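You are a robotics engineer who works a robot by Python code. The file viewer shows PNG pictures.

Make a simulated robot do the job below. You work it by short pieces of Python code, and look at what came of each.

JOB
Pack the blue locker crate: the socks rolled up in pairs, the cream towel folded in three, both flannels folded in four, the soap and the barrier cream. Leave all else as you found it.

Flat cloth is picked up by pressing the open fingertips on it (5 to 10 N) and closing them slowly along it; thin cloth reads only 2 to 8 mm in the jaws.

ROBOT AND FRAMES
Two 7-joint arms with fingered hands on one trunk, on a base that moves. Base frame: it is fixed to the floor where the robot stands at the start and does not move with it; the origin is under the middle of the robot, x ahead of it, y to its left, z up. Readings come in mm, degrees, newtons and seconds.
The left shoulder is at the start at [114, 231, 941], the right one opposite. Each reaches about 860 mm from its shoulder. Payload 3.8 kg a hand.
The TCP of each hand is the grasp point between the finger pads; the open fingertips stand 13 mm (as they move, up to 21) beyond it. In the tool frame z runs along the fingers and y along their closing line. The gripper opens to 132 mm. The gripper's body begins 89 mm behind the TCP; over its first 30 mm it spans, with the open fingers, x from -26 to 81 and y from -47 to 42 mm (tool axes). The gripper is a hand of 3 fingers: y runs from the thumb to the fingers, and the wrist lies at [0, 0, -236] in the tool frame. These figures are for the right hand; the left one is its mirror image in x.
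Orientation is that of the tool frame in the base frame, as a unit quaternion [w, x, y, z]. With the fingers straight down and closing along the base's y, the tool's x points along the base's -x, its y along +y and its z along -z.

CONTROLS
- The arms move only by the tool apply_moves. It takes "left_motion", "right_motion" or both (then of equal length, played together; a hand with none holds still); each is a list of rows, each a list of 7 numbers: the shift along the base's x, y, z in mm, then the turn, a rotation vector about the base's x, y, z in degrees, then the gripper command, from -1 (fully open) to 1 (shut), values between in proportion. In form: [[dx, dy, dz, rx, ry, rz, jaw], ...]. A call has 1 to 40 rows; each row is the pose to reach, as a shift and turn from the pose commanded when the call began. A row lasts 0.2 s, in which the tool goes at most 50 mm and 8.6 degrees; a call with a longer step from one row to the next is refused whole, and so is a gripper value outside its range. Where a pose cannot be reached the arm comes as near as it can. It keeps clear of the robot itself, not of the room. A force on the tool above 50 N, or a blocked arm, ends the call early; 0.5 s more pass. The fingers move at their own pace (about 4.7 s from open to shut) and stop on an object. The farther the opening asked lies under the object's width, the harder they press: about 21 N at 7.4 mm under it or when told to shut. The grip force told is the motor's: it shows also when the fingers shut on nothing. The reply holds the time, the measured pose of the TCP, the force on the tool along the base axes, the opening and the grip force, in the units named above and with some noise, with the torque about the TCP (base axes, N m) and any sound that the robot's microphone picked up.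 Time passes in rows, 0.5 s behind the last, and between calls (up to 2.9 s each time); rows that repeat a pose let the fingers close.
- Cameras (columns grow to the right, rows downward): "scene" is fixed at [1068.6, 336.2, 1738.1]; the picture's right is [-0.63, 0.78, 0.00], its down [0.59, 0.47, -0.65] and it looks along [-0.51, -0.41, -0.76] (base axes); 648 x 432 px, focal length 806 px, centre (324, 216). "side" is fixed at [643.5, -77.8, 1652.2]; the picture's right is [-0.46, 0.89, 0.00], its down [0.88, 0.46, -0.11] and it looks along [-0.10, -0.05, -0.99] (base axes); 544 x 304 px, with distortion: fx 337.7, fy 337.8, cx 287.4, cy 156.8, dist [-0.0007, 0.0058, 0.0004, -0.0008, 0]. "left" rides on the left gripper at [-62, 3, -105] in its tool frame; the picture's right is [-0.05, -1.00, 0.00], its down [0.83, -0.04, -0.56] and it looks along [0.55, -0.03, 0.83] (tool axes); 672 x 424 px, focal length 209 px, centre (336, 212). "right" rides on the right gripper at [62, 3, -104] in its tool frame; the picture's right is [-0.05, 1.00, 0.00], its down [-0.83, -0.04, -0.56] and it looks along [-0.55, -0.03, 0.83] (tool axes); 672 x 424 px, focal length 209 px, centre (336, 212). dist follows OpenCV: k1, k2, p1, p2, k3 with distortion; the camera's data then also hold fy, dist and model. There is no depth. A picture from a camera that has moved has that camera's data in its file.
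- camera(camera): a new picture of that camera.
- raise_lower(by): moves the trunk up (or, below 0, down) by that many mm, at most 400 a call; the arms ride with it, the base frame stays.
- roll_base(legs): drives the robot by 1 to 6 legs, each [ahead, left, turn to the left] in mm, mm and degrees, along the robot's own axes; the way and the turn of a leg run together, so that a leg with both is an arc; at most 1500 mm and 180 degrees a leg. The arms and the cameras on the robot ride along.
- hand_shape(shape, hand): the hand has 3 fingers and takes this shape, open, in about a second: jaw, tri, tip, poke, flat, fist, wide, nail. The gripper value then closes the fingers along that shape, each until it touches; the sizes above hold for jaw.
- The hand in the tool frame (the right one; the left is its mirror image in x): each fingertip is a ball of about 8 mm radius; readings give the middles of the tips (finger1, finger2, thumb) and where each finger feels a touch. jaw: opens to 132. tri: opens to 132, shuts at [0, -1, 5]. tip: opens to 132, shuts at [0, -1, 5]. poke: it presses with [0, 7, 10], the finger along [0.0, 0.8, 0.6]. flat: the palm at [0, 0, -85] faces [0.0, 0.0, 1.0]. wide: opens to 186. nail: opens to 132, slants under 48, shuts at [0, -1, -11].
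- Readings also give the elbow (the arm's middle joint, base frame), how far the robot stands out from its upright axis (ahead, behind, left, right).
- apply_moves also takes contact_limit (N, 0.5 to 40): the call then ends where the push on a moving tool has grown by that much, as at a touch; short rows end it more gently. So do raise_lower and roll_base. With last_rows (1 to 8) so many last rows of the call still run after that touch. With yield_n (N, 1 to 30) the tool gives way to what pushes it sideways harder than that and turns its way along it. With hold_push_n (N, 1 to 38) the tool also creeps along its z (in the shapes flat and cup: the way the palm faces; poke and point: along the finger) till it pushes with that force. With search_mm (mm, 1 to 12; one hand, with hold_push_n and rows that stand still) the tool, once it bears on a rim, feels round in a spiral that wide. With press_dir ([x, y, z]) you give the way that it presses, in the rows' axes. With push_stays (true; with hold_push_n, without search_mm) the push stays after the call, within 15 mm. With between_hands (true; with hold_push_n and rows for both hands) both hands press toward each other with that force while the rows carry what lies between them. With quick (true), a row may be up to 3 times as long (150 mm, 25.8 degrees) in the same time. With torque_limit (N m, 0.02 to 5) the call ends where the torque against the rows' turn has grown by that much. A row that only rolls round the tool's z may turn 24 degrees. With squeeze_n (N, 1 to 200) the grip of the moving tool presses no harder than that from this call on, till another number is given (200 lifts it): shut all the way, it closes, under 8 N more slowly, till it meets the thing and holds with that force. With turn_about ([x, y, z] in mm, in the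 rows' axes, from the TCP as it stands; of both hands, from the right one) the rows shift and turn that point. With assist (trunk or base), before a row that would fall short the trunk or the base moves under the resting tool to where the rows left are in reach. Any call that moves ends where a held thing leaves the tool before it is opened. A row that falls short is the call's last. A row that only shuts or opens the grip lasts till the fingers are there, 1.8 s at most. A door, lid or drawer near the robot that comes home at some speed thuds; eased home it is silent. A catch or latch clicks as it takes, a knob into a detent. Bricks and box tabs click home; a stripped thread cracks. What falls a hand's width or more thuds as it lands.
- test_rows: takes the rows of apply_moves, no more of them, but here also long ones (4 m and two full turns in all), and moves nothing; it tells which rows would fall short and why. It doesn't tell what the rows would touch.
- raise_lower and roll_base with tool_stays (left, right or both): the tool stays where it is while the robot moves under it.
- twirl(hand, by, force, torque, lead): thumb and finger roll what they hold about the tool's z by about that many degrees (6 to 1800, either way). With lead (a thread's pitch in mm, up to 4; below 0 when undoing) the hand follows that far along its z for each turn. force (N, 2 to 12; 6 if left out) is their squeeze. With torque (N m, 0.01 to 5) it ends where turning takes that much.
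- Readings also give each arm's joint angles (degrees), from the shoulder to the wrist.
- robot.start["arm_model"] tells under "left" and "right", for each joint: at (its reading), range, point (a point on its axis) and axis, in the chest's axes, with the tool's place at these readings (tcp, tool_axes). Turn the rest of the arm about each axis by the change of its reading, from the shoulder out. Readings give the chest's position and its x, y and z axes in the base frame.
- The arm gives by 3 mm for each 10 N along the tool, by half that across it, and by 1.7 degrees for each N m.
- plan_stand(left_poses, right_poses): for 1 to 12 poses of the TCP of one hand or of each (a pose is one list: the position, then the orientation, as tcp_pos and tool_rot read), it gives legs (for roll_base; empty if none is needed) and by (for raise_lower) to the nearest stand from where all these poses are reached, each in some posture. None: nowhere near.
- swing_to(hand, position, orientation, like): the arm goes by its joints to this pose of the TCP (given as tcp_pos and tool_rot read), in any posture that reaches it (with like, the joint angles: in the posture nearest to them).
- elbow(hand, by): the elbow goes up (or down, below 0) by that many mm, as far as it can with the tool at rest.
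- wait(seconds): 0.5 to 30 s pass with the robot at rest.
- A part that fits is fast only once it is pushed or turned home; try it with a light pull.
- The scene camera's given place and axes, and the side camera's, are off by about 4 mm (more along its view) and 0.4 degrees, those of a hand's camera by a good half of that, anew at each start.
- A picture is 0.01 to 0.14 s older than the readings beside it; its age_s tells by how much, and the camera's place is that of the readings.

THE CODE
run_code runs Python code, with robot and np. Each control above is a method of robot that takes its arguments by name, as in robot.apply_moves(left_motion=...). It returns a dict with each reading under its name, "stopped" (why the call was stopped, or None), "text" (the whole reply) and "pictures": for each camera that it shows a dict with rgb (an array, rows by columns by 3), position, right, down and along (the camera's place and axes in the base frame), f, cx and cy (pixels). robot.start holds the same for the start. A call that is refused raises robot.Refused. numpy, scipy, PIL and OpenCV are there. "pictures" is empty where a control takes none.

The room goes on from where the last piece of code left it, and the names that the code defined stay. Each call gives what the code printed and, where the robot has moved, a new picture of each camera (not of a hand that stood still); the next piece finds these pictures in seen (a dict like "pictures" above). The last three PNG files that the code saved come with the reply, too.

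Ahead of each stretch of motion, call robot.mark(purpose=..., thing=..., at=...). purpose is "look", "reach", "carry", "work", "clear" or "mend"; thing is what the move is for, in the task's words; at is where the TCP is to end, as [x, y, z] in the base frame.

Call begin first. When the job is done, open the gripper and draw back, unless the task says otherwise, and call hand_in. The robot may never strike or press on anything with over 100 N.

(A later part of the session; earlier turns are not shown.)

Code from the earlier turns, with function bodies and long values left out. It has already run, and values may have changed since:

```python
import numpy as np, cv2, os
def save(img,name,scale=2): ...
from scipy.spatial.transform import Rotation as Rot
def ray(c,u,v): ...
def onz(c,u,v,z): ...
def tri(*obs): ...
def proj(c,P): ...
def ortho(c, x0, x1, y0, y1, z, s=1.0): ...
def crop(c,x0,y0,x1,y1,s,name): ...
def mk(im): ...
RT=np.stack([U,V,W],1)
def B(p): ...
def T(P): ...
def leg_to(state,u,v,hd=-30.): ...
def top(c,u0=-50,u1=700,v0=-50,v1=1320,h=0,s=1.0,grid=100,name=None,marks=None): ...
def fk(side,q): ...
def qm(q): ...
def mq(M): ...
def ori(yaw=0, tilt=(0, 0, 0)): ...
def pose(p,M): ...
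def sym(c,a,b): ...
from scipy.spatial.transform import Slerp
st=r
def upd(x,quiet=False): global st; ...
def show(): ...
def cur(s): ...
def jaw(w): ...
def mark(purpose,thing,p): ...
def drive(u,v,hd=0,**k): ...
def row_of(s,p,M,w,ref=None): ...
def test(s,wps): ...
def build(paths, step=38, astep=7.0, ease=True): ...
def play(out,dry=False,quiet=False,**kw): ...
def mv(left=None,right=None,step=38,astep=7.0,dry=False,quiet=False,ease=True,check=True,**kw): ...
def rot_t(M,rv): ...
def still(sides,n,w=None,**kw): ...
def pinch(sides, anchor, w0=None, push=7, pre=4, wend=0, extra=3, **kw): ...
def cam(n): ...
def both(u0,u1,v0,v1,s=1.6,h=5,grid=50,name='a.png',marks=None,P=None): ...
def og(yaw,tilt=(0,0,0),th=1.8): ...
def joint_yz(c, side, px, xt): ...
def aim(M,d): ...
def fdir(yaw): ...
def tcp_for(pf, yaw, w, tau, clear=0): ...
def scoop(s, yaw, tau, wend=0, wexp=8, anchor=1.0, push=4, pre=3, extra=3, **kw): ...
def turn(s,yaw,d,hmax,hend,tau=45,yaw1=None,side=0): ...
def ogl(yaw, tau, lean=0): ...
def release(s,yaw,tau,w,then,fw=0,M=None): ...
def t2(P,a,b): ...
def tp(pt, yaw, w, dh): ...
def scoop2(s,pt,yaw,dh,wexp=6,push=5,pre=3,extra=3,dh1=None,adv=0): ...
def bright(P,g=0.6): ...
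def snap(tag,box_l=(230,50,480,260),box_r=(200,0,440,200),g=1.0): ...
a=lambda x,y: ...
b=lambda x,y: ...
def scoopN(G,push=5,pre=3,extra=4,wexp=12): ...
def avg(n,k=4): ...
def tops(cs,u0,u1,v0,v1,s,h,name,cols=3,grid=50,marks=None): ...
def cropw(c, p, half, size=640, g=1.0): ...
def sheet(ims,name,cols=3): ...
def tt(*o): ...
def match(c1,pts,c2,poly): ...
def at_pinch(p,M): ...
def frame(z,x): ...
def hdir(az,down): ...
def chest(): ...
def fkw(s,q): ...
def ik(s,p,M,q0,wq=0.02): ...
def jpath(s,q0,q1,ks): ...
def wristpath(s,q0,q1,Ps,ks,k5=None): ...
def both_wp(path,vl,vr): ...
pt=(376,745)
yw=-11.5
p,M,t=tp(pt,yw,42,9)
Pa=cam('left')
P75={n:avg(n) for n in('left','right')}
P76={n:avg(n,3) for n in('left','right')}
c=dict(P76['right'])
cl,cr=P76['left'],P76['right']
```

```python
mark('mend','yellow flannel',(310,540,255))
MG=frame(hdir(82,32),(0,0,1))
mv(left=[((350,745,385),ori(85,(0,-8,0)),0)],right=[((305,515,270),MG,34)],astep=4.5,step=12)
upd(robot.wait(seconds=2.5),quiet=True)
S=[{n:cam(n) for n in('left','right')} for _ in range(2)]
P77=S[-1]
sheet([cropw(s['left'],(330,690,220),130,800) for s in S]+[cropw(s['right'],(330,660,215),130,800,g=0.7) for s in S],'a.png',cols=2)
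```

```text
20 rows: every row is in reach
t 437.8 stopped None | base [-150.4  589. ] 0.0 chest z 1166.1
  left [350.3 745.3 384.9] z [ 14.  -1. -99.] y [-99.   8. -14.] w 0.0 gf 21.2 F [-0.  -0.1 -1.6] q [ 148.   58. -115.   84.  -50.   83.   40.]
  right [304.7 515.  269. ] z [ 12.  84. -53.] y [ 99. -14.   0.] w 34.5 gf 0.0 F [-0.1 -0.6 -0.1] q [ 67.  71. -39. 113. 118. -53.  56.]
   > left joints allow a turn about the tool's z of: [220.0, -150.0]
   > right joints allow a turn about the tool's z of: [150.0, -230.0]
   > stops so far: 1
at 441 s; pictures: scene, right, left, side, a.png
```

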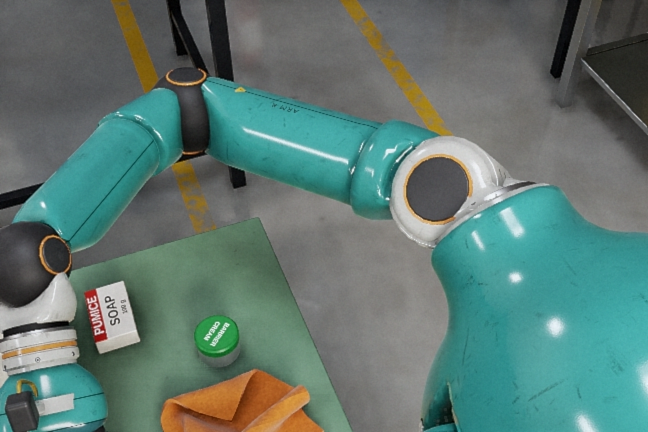

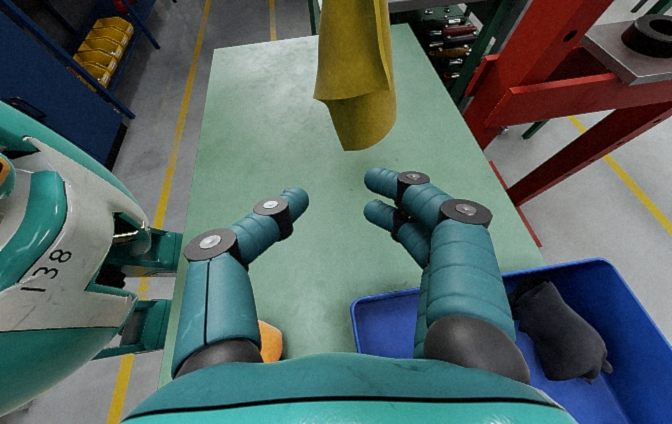

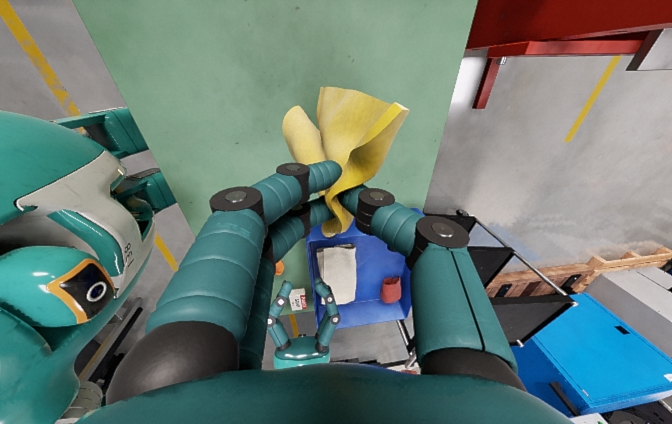

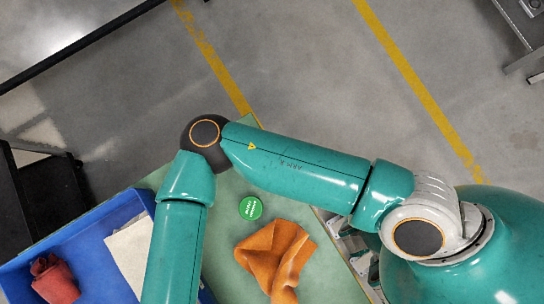

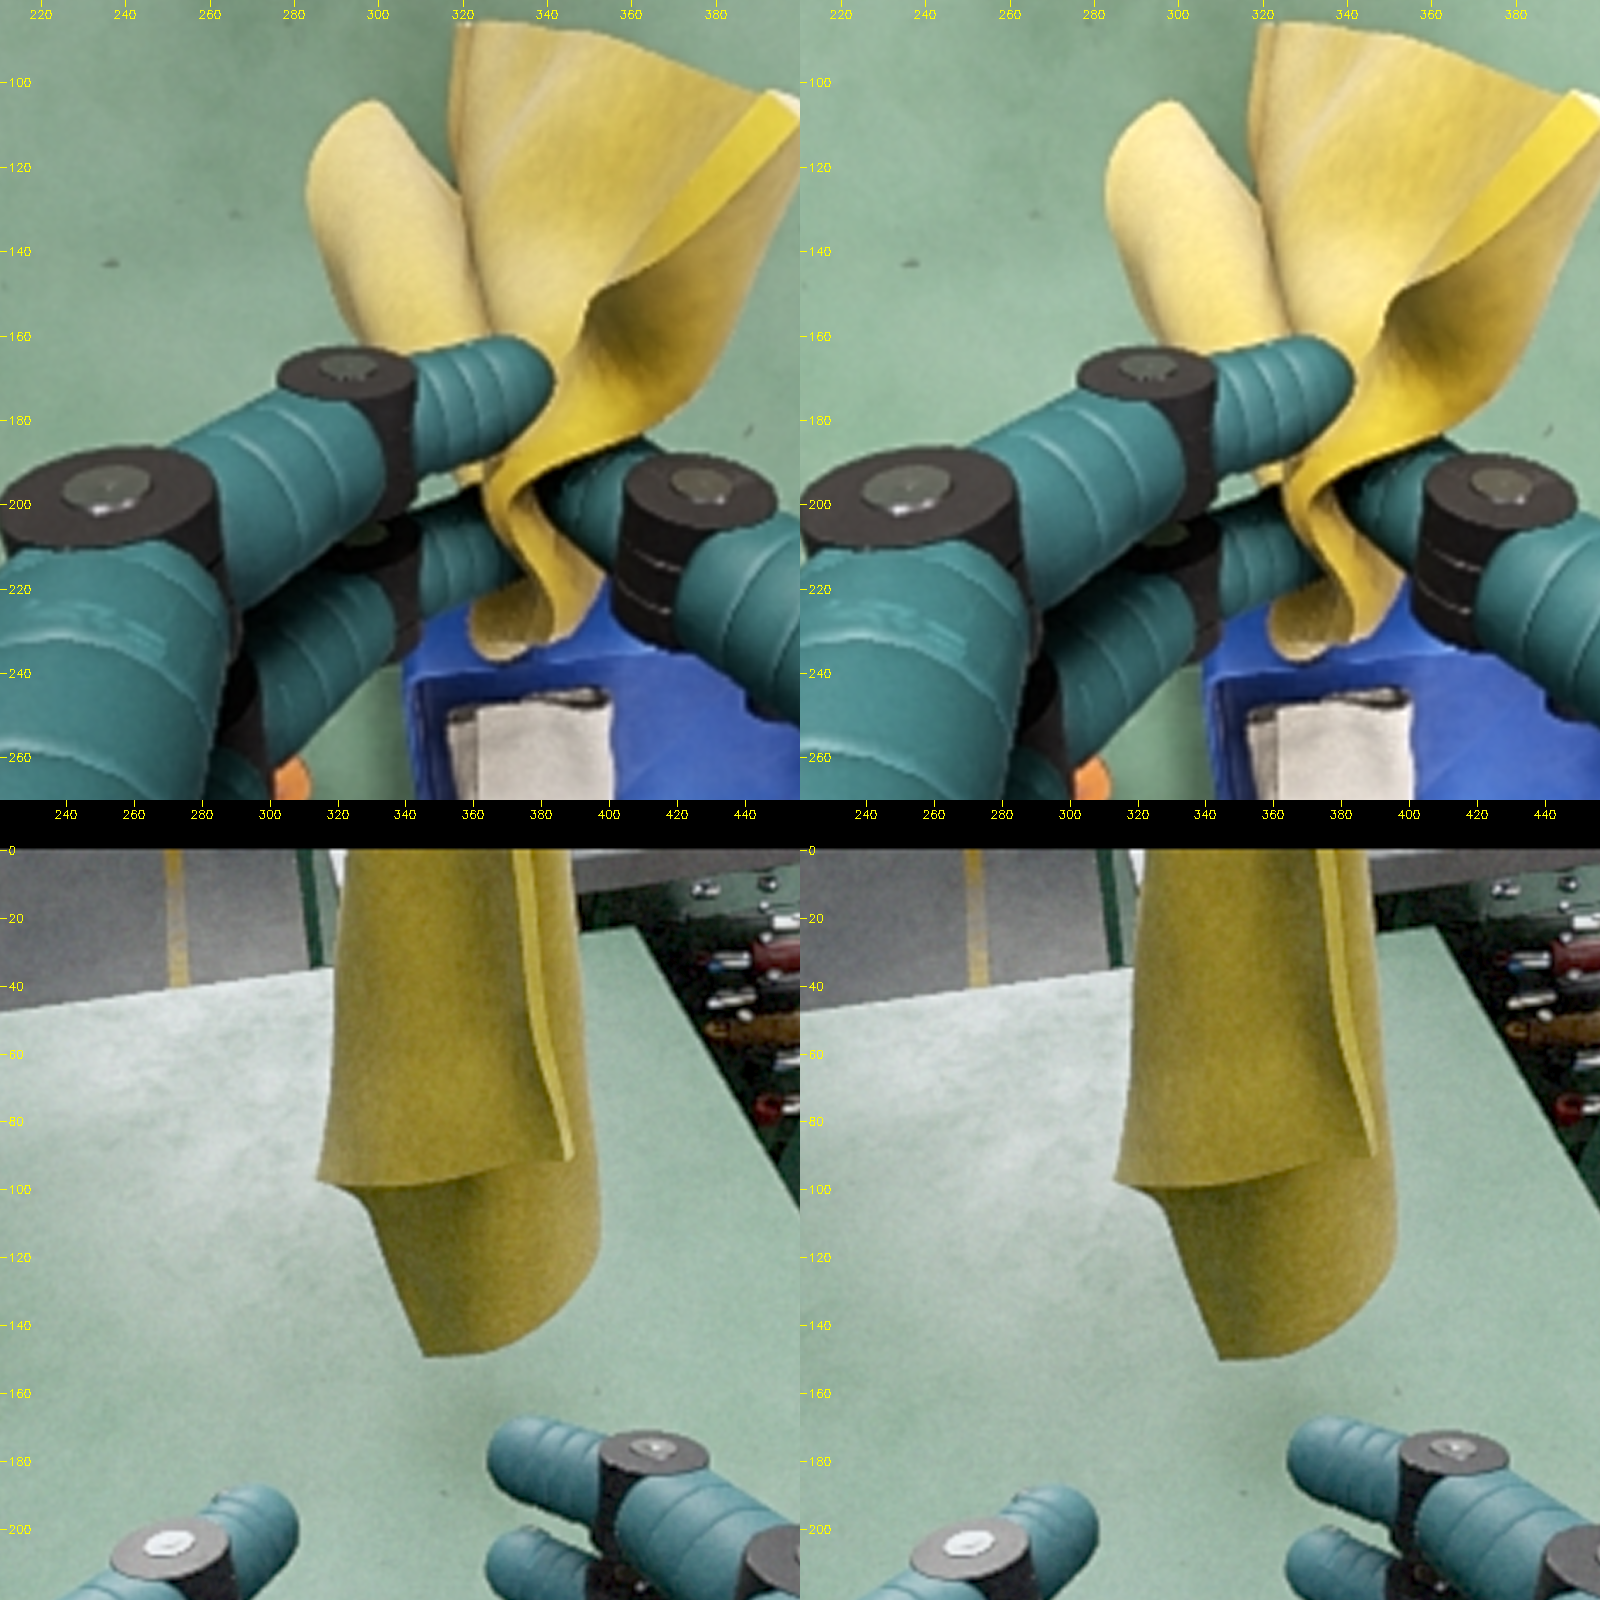

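```python
cr=P77['right']; o,d=ray(cr,388,91); o=T(o); d=RT.T@d
pl,Ml=cur('left'); pin=pl+5*(RT.T@Ml)[:,2]
for v in range(620,760,20):
    q=o+d*(v-o[1])/d[1]; print(np.round(q),round(np.linalg.norm(q-pin)),np.round(proj(P77['left'],B(q))))
```

```text
[368. 620. 252.] 180 [[337. 226.]]
[377. 640. 236.] 180 [[341. 208.]]
[385. 660. 221.] 184 [[345. 191.]]
[393. 680. 205.] 191 [[348. 174.]]
[402. 700. 190.] 202 [[352. 157.]]
[410. 720. 174.] 216 [[356. 140.]]
[419. 740. 159.] 231 [[359. 123.]]
at 441 s; pictures: none, as the robot has not moved
```

```python
mark('reach','yellow flannel',(388,610,255))
MG=frame(hdir(90,30),(0,0,1))
mv(right=[((388,605,256),MG,32)],step=22)
P78={n:avg(n,2) for n in('left','right')}
sheet([cropw(P78['left'],(385,670,220),110,800),cropw(P78['right'],(390,675,225),90,800,g=0.7)],'a.png',cols=2)
```

```text
7 rows: every row is in reach
t 442.9 stopped None | base [-150.4  589. ] 0.0 chest z 1165.3
  left [350.3 745.1 385. ] z [ 14.  -1. -99.] y [-99.   8. -14.] w 0.0 gf 21.4 F [-0.   0.1 -1.5] q [ 150.   57. -116.   84.  -49.   83.   39.]
  right [388.1 605.  256.1] z [  0.  87. -50.] y [100.  -1.  -1.] w 33.1 gf 0.1 F [-0.1 -0.5  0. ] q [ 79.  48. -46.  85. 118. -61.  43.]
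   > right joints allow a turn about the tool's z of: [150.0, -220.0]
   > stops so far: 1
at 443 s; pictures: scene, right, side, a.png
```

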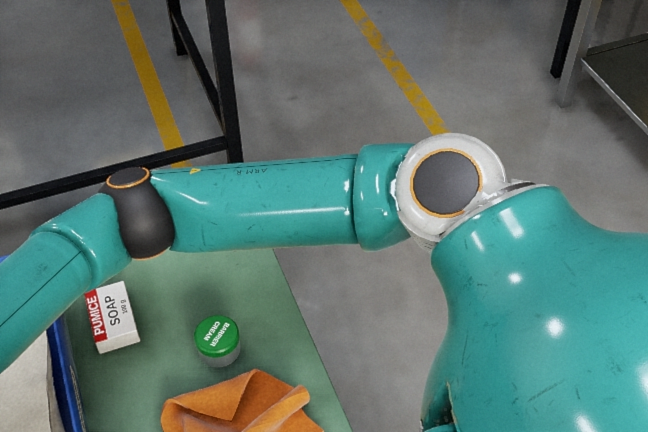

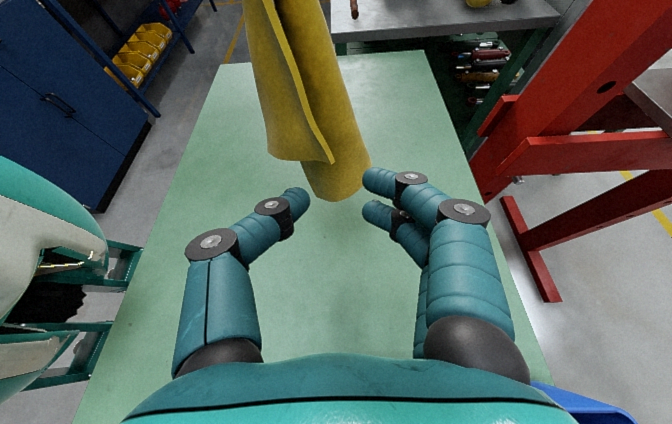

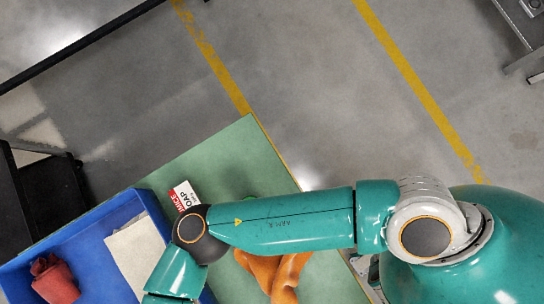

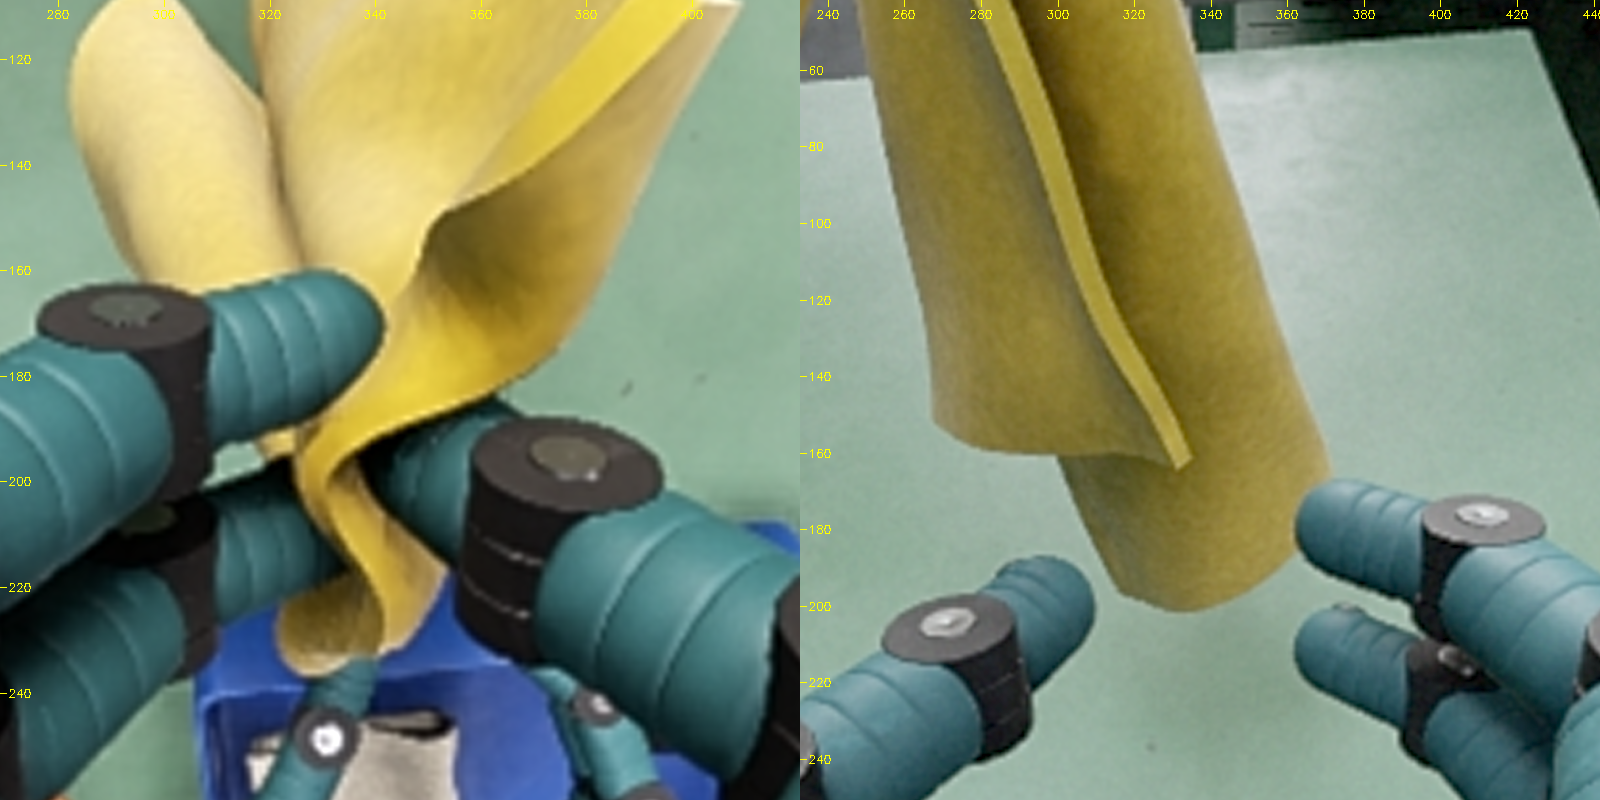

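```python
c1,c2=P77['right'],P78['right']
print('Y2',tt((c1,388,91),(c2,332.5,163)))
match(c2,[(322,146),(311,126),(303,103),(295,72),(285,45)],c1,[(388,91),(383,75),(379,55),(377,30),(374.5,0)])
match(c2,[(322,160),(305,160.5),(288,159.5),(275,156)],c1,[(388,91.5),(375,92),(360,96.5),(345,99),(330,99.5),(314,97.5)])
```

```text
Y2 (array([385.4, 661.1, 219.8]), [0.1, 0.1])
(322, 146) [378.1 665.5 236.1] 0.0
(311, 126) [372.1 668.4 253.5] 0.2
(303, 103) [369.1 672.3 269.4] 0.0
(295, 72) [366.8 679.9 284.8] 0.2
(285, 45) [364.6 680.  294.4] 9.4
(322, 160) [375.7 670.5 213.4] 0.0
(305, 160.5) [358.1 679.5 203.7] 0.0
(288, 159.5) [339.8 686.3 198.5] 0.2
(275, 156) [323.6 697.3 192.5] 0.2
at 443 s; pictures: none, as the robot has not moved
```

```python
mark('reach','yellow flannel',(366,673,235))
MG=frame(hdir(115,25),(0,0,1))
mv(right=[((388,632,254),MG,34,14),((367,673,235),MG,30,12),((366,673,235),MG,0)],quiet=True,ease=False)
show(); print(st['right_fingertips'])
P79=snap('a.png',box_l=(230,50,480,260),box_r=(220,60,460,280),g=0.8)
```

```text
9 rows: every row is in reach
t 445.2 stopped None | base [-150.4  589. ] 0.0 chest z 1165.3
  left [350.7 745.1 385.6] z [ 14.  -1. -99.] y [-99.   8. -14.] w 0.0 gf 21.3 F [-0.2 -0.1 -1.7] q [ 150.   57. -116.   84.  -49.   83.   39.]
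  right [365.8 672.8 234.8] z [-39.  82. -42.] y [90. 43. -0.] w 11.6 gf 0.0 F [-0.1 -0.4 -0.3] q [ 85.  27. -44.  55. 126. -84.  16.]
   > right joints allow a turn about the tool's z of: [170.0, -190.0]
   > stops so far: 1
[[12.0, 15.6, 5.6], [-12.4, 14.2, 6.3], [0.0, -15.2, 4.6]]
at 445 s; pictures: scene, right, side, a.png
```

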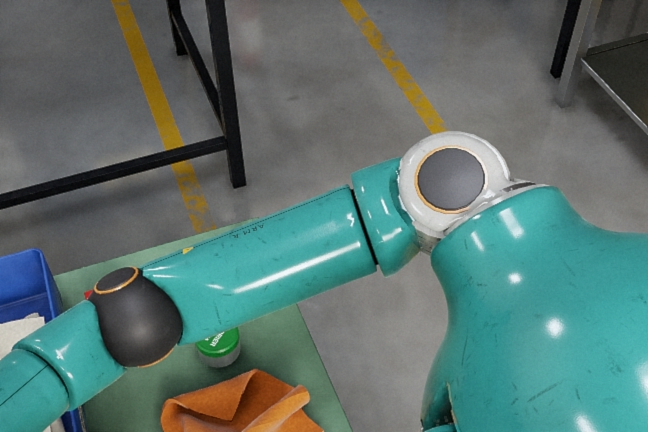

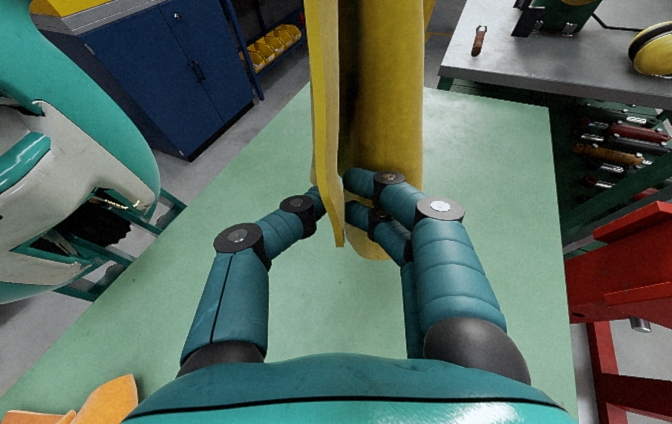

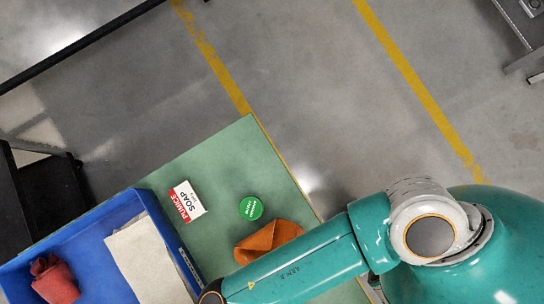

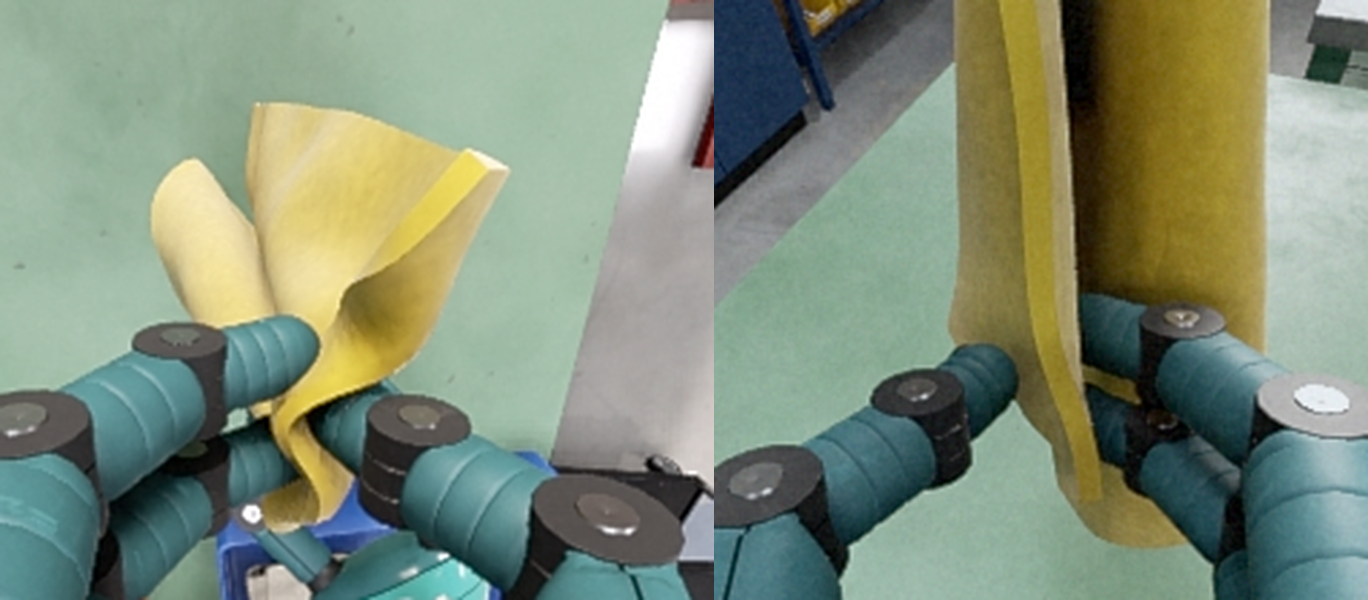

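```python
still(['right'],2)
print(st['right_fingertips'])
assert st['right_gripper_force']>12
mark('work','yellow flannel',(420,572,305))
MF=og(-90,th=20); sl=Slerp([0,1],Rot.from_matrix([MG,MF]))
mv(left=[((385,748,360),ori(88,(0,-14,0)),0),((420,750,305),ori(90,(0,-20,0)),0)],
   right=[((385,612,255),sl(0.5).as_matrix(),0),((420,570,305),MF,0)],astep=6,step=20)
upd(robot.wait(seconds=1.0),quiet=True)
print(st['left_fingertips'],st['right_fingertips'])
P80=snap('a.png',box_l=(230,0,520,300),box_r=(150,0,440,280),g=0.8)
```

```text
t 448.4 stopped None | base [-150.4  589. ] 0.0 chest z 1165.3
  left [350.7 745.1 385.4] z [ 14.  -1. -99.] y [-99.   8. -14.] w 0.0 gf 21.0 F [-0.1 -0.2 -2.1] q [ 150.   57. -116.   84.  -49.   83.   39.]
  right [365.9 672.7 234.9] z [-39.  82. -42.] y [90. 43. -0.] w 0.0 gf 20.8 F [ 0.  -0.2  0.1] q [ 85.  27. -44.  54. 126. -84.  16.]
   > right joints allow a turn about the tool's z of: [170.0, -190.0]
   > stops so far: 1
[[11.0, 7.3, 6.0], [-13.0, 4.5, 6.0], [-0.6, -8.1, 4.9]]
14 rows: every row is in reach
t 451.9 stopped None | base [-150.4  589. ] 0.0 chest z 1165.3
  left [420.1 750.  305.5] z [ 34.   0. -94.] y [-94.   1. -34.] w 0.0 gf 20.9 F [-0.2 -0.5 -1.6] q [ 143.   56. -120.   90.  -63.   63.   49.]
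  right [419.8 570.3 306. ] z [ 35.   0. -94.] y [94. -0. 35.] w 0.0 gf 21.0 F [-0.1 -0.   0.1] q [116.  39. -72.  78.  88. -91.  65.]
   > left joints allow a turn about the tool's z of: [220.0, -130.0]
   > right joints allow a turn about the tool's z of: [110.0, -230.0]
   > stops so far: 1
[[-11.9, 5.3, 4.8], [12.4, 5.8, 5.3], [-0.3, -7.3, 3.7]] [[11.0, 7.3, 6.0], [-11.7, 3.2, 5.3], [-0.6, -8.1, 4.9]]
at 453 s; pictures: scene, right, left, side, a.png
```

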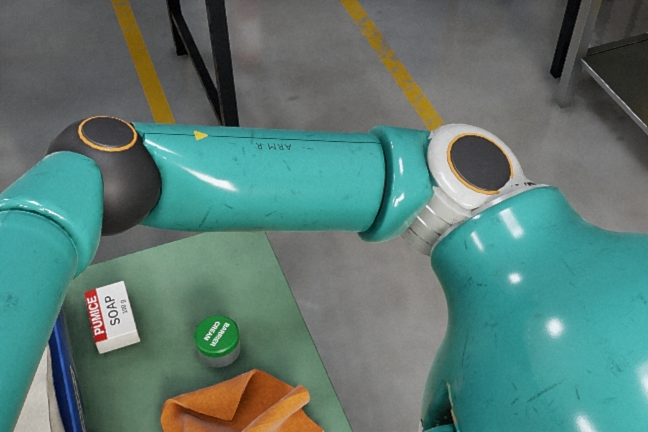

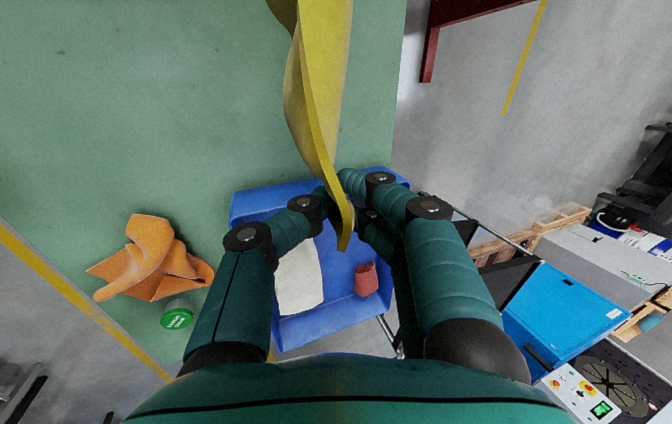

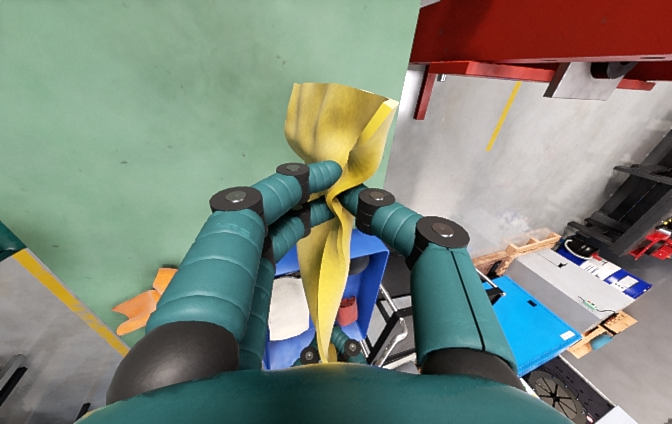

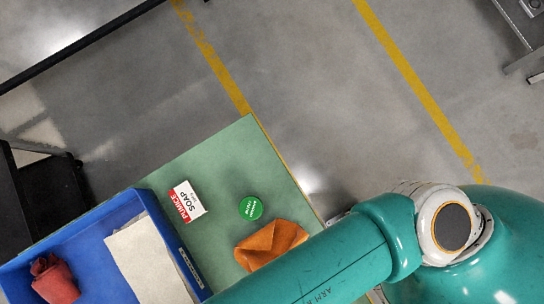

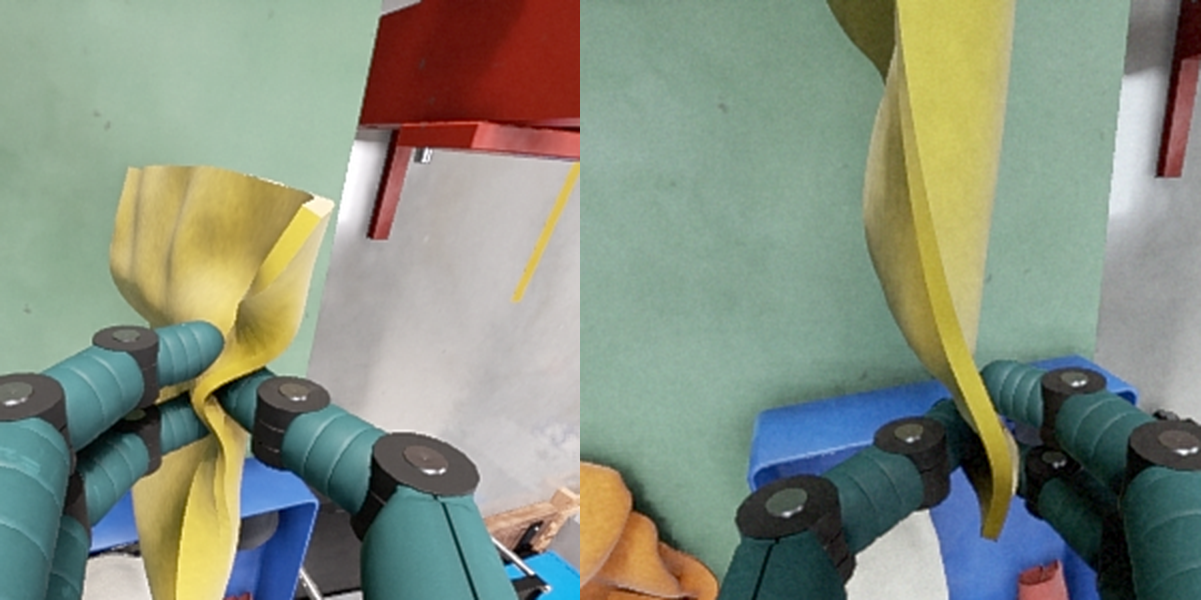

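```python
mark('work','yellow flannel',(178,570,108))
path=[(390,240,16),(325,178,11),(250,130,5),(178,110,0)]
mv(left=[((u,750,h),ori(90,(0,-t,0)),0) for u,h,t in path],right=[((u,570,h),og(-90,th=t),0) for u,h,t in path],step=24)
P81={n:avg(n) for n in('left','right')}
both(100,430,500,860,s=2.4,h=7,P=P81,name='b.png');
```

```text
15 rows: every row is in reach
t 457.1 stopped None | base [-150.4  589. ] 0.0 chest z 1165.1
  left [177.4 750.1 110.1] z [  -0.    0. -100.] y [-100.   -0.    0.] w 0.0 gf 20.8 F [-0.   0.1 -1.6] q [ 133.   61. -125.  134.  -80.   50.   85.]
  right [177.9 569.8 109.5] z [   0.    0. -100.] y [100.  -0.   0.] w 0.0 gf 20.7 F [ 0.1 -0.2  0.2] q [ 98.  41. -77. 121.  90. -85. 101.]
   > left joints allow a turn about the tool's z of: [250.0, -100.0]
   > right joints allow a turn about the tool's z of: [70.0, -270.0]
   > stops so far: 1
at 457 s; pictures: scene, right, left, side, b.png
```

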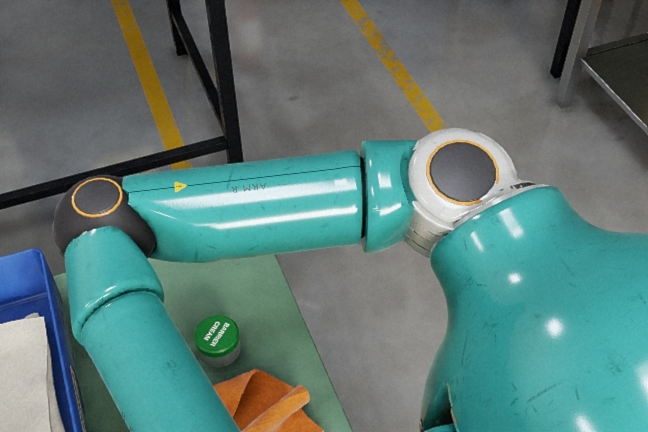

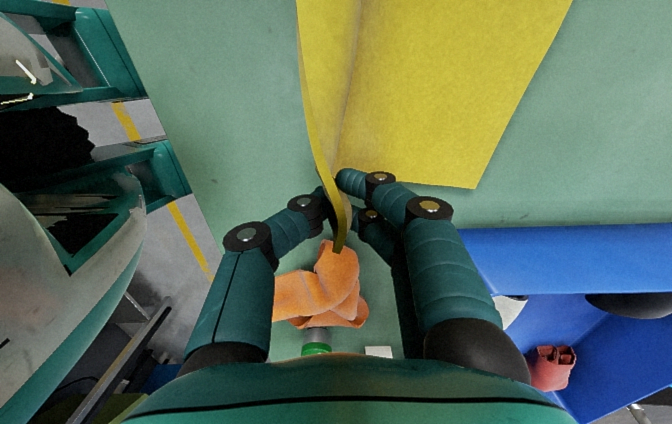

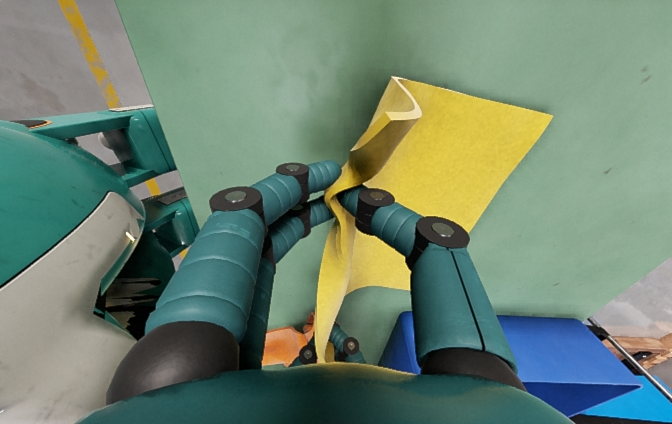

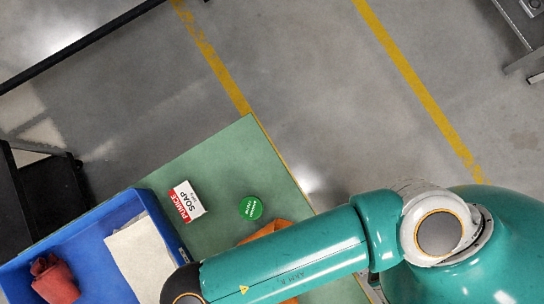

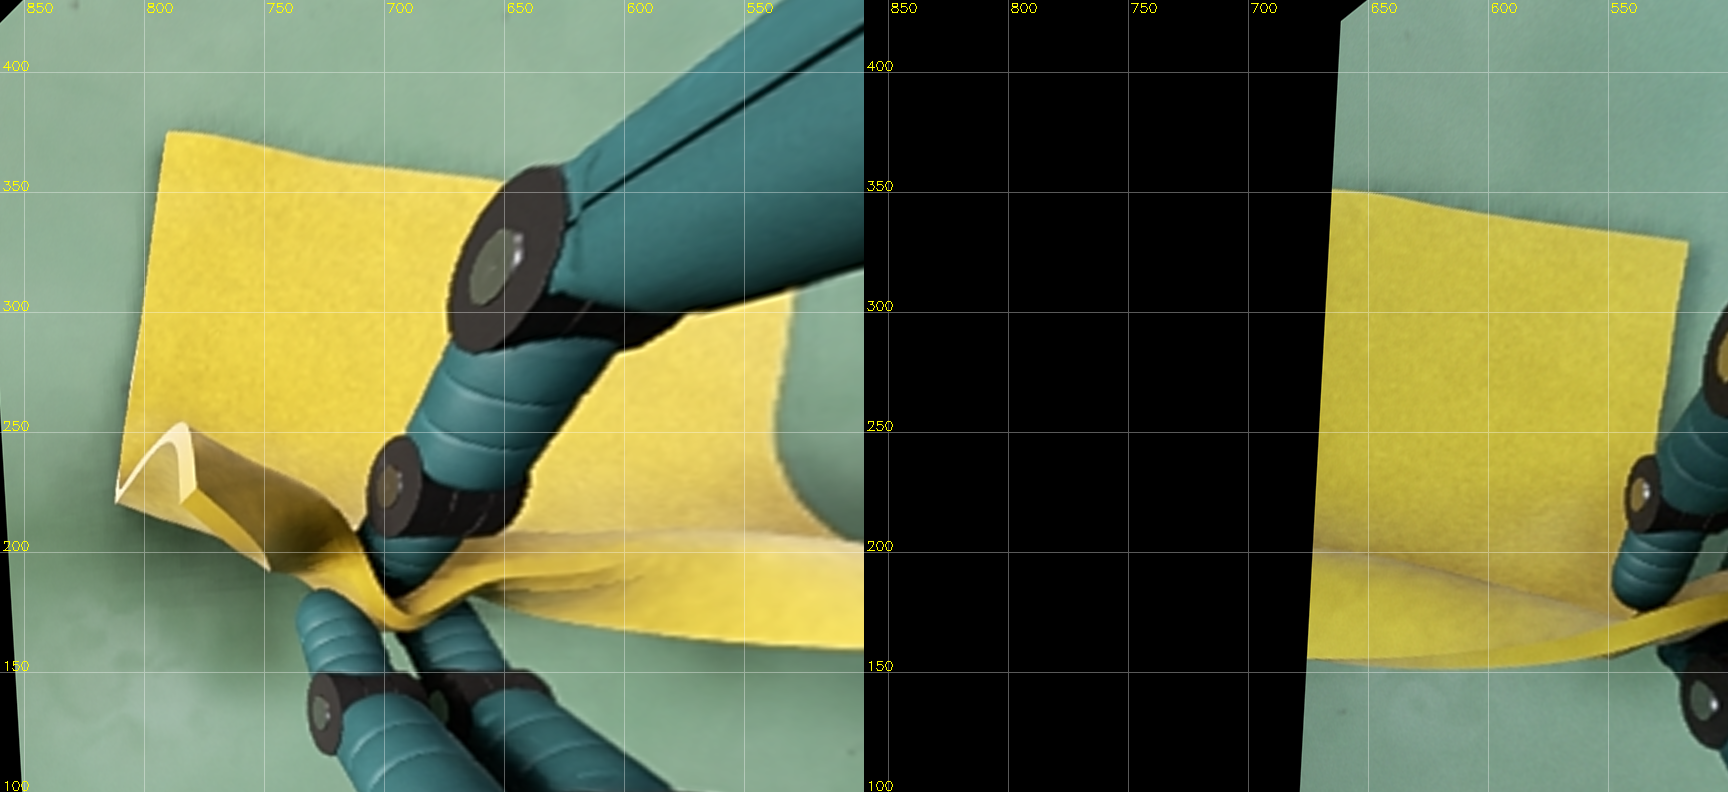

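```python
mark('work','yellow flannel',(307,547,28))
Lp=[(225,745,112,87,8),(275,739,92,84,15),(312,734,58,82,20),(331,731,29,82,22)]
Rp=[(208,563,110,-93,-8),(253,555,90,-96,-15),(289,550,57,-98,-20),(307,547,28,-98,-22)]
mv(left=[(p[:3],og(p[3],th=p[4]),0) for p in Lp],right=[(p[:3],og(p[3],th=p[4]),0) for p in Rp],step=16)
P82={n:avg(n) for n in('left','right')}
print(st['left_fingertips'],st['right_fingertips'])
both(170,420,490,840,s=2.6,h=9,P=P82,name='b.png');
```

```text
13 rows: every row is in reach
t 460.2 stopped None | base [-150.4  589. ] 0.0 chest z 1164.6
  left [331.1 730.4  28.7] z [-37.   5. -93.] y [-92.  13.  38.] w 0.0 gf 21.1 F [-0.5 -1.1  0.2] q [ 107.   36. -114.   68.  -51.   77.   31.]
  right [307.4 547.1  27.4] z [-37.   5. -93.] y [ 92. -12. -37.] w 0.0 gf 20.8 F [-0.1  1.   0.1] q [ 89.  31. -77.  70. 103. -90.  63.]
   > left joints allow a turn about the tool's z of: [210.0, -160.0]
   > right joints allow a turn about the tool's z of: [110.0, -230.0]
   > stops so far: 1
[[-12.1, 5.7, 4.3], [12.1, 6.0, 6.2], [-0.1, -8.3, 2.5]] [[12.0, 6.9, 5.8], [-11.7, 3.2, 5.3], [-0.6, -8.1, 4.9]]
at 460 s; pictures: scene, right, left, side, b.png
```

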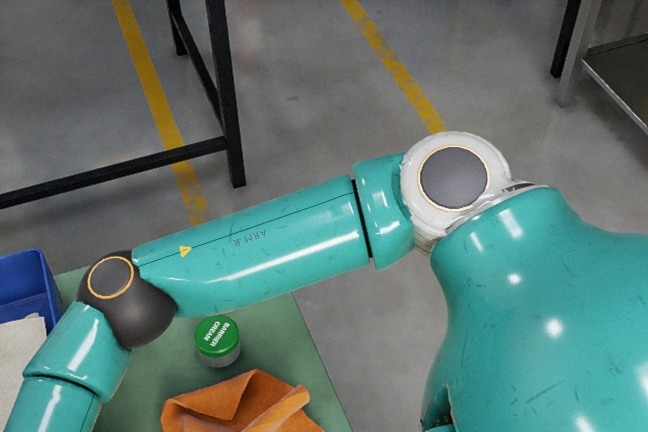

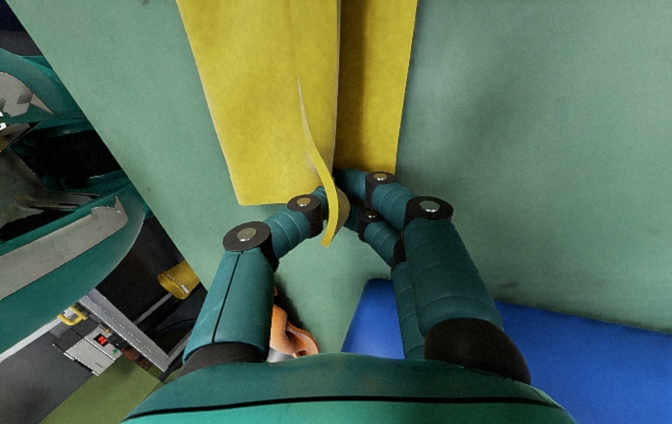

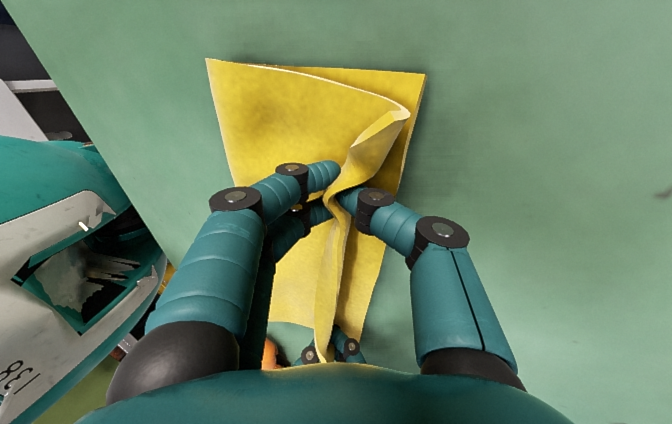

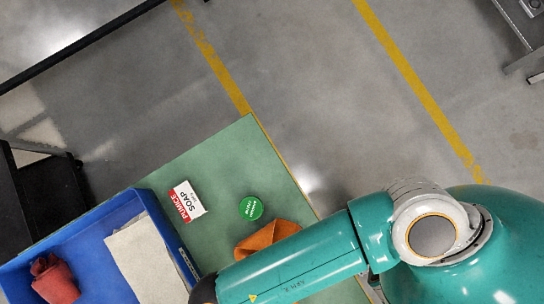

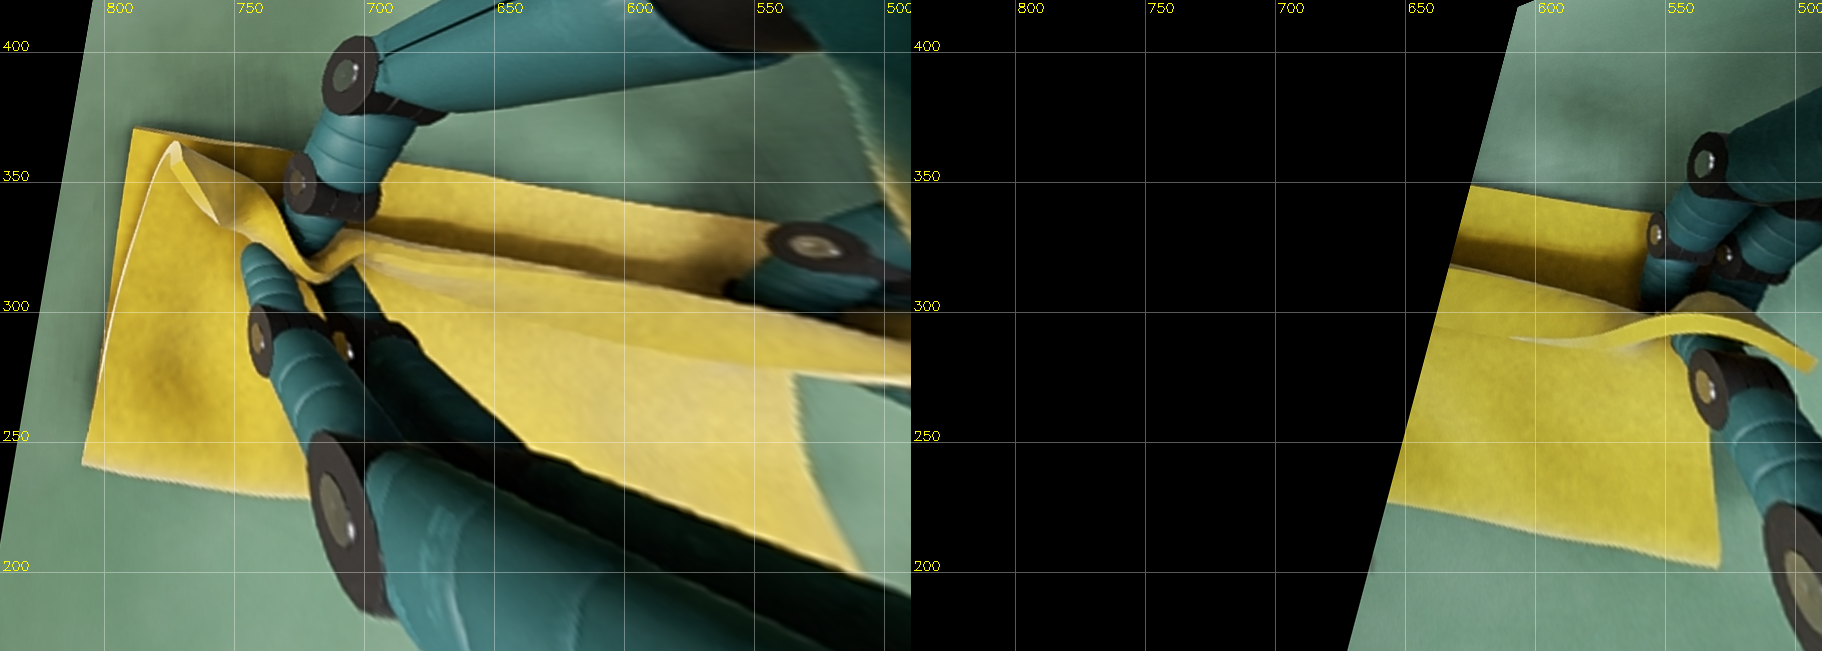

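```python
mark('clear','yellow flannel',(362,540,38))
e2=np.array([0.991,-0.134,0])
pl=np.array([331,730.5,29.]); pr=np.array([307.4,547,28.])
ML,MR=og(82,th=22),og(-98,th=-22)
mv(left=[(pl+[0,0,5],ML,28,1.2),(pl+e2*25+[0,0,4],ML,28,8),(pl+e2*58+[0,0,2],og(82,th=18),28,9)],
   right=[(pr+[0,0,5],MR,28,1.2),(pr+e2*25+[0,0,4],MR,28,8),(pr+e2*56+[0,0,2],og(-98,th=-18),28,9)],ease=False,quiet=True)
mark('reach','yellow flannel',(293,660,120))
mv(left=[((385,735,85),og(80,th=10),28),((330,900,190),rot_t(og(80,th=0),(-25,0,0)),28)],right=[((358,545,85),og(-85,th=-8),36),((293,660,135),og(-8),66)])
P83={n:avg(n) for n in('left','right')}
both(170,420,490,840,s=2.6,h=11,P=P83,name='b.png');
```

```text
12 rows: every row is in reach
15 rows: every row is in reach
t 466.7 stopped None | base [-150.4  589. ] 0.0 chest z 1165.1
  left [330.5 900.6 190.1] z [  0. -42. -91.] y [-98.  16.  -8.] w 29.9 gf 0.0 F [-0.1 -0.2 -1.3] q [ 113.   87. -106.   93.  -47.   68.    6.]
  right [292.6 659.7 135.2] z [   1.    3. -100.] y [14. 99.  3.] w 65.2 gf 0.1 F [-0.4 -0.2  0.2] q [103.  25. -74.  86.  92. -88.  -0.]
   > left joints allow a turn about the tool's z of: [180.0, -180.0]
   > right joints allow a turn about the tool's z of: [170.0, -170.0]
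   > stops so far: 1
at 467 s; pictures: scene, right, left, side, b.png
```

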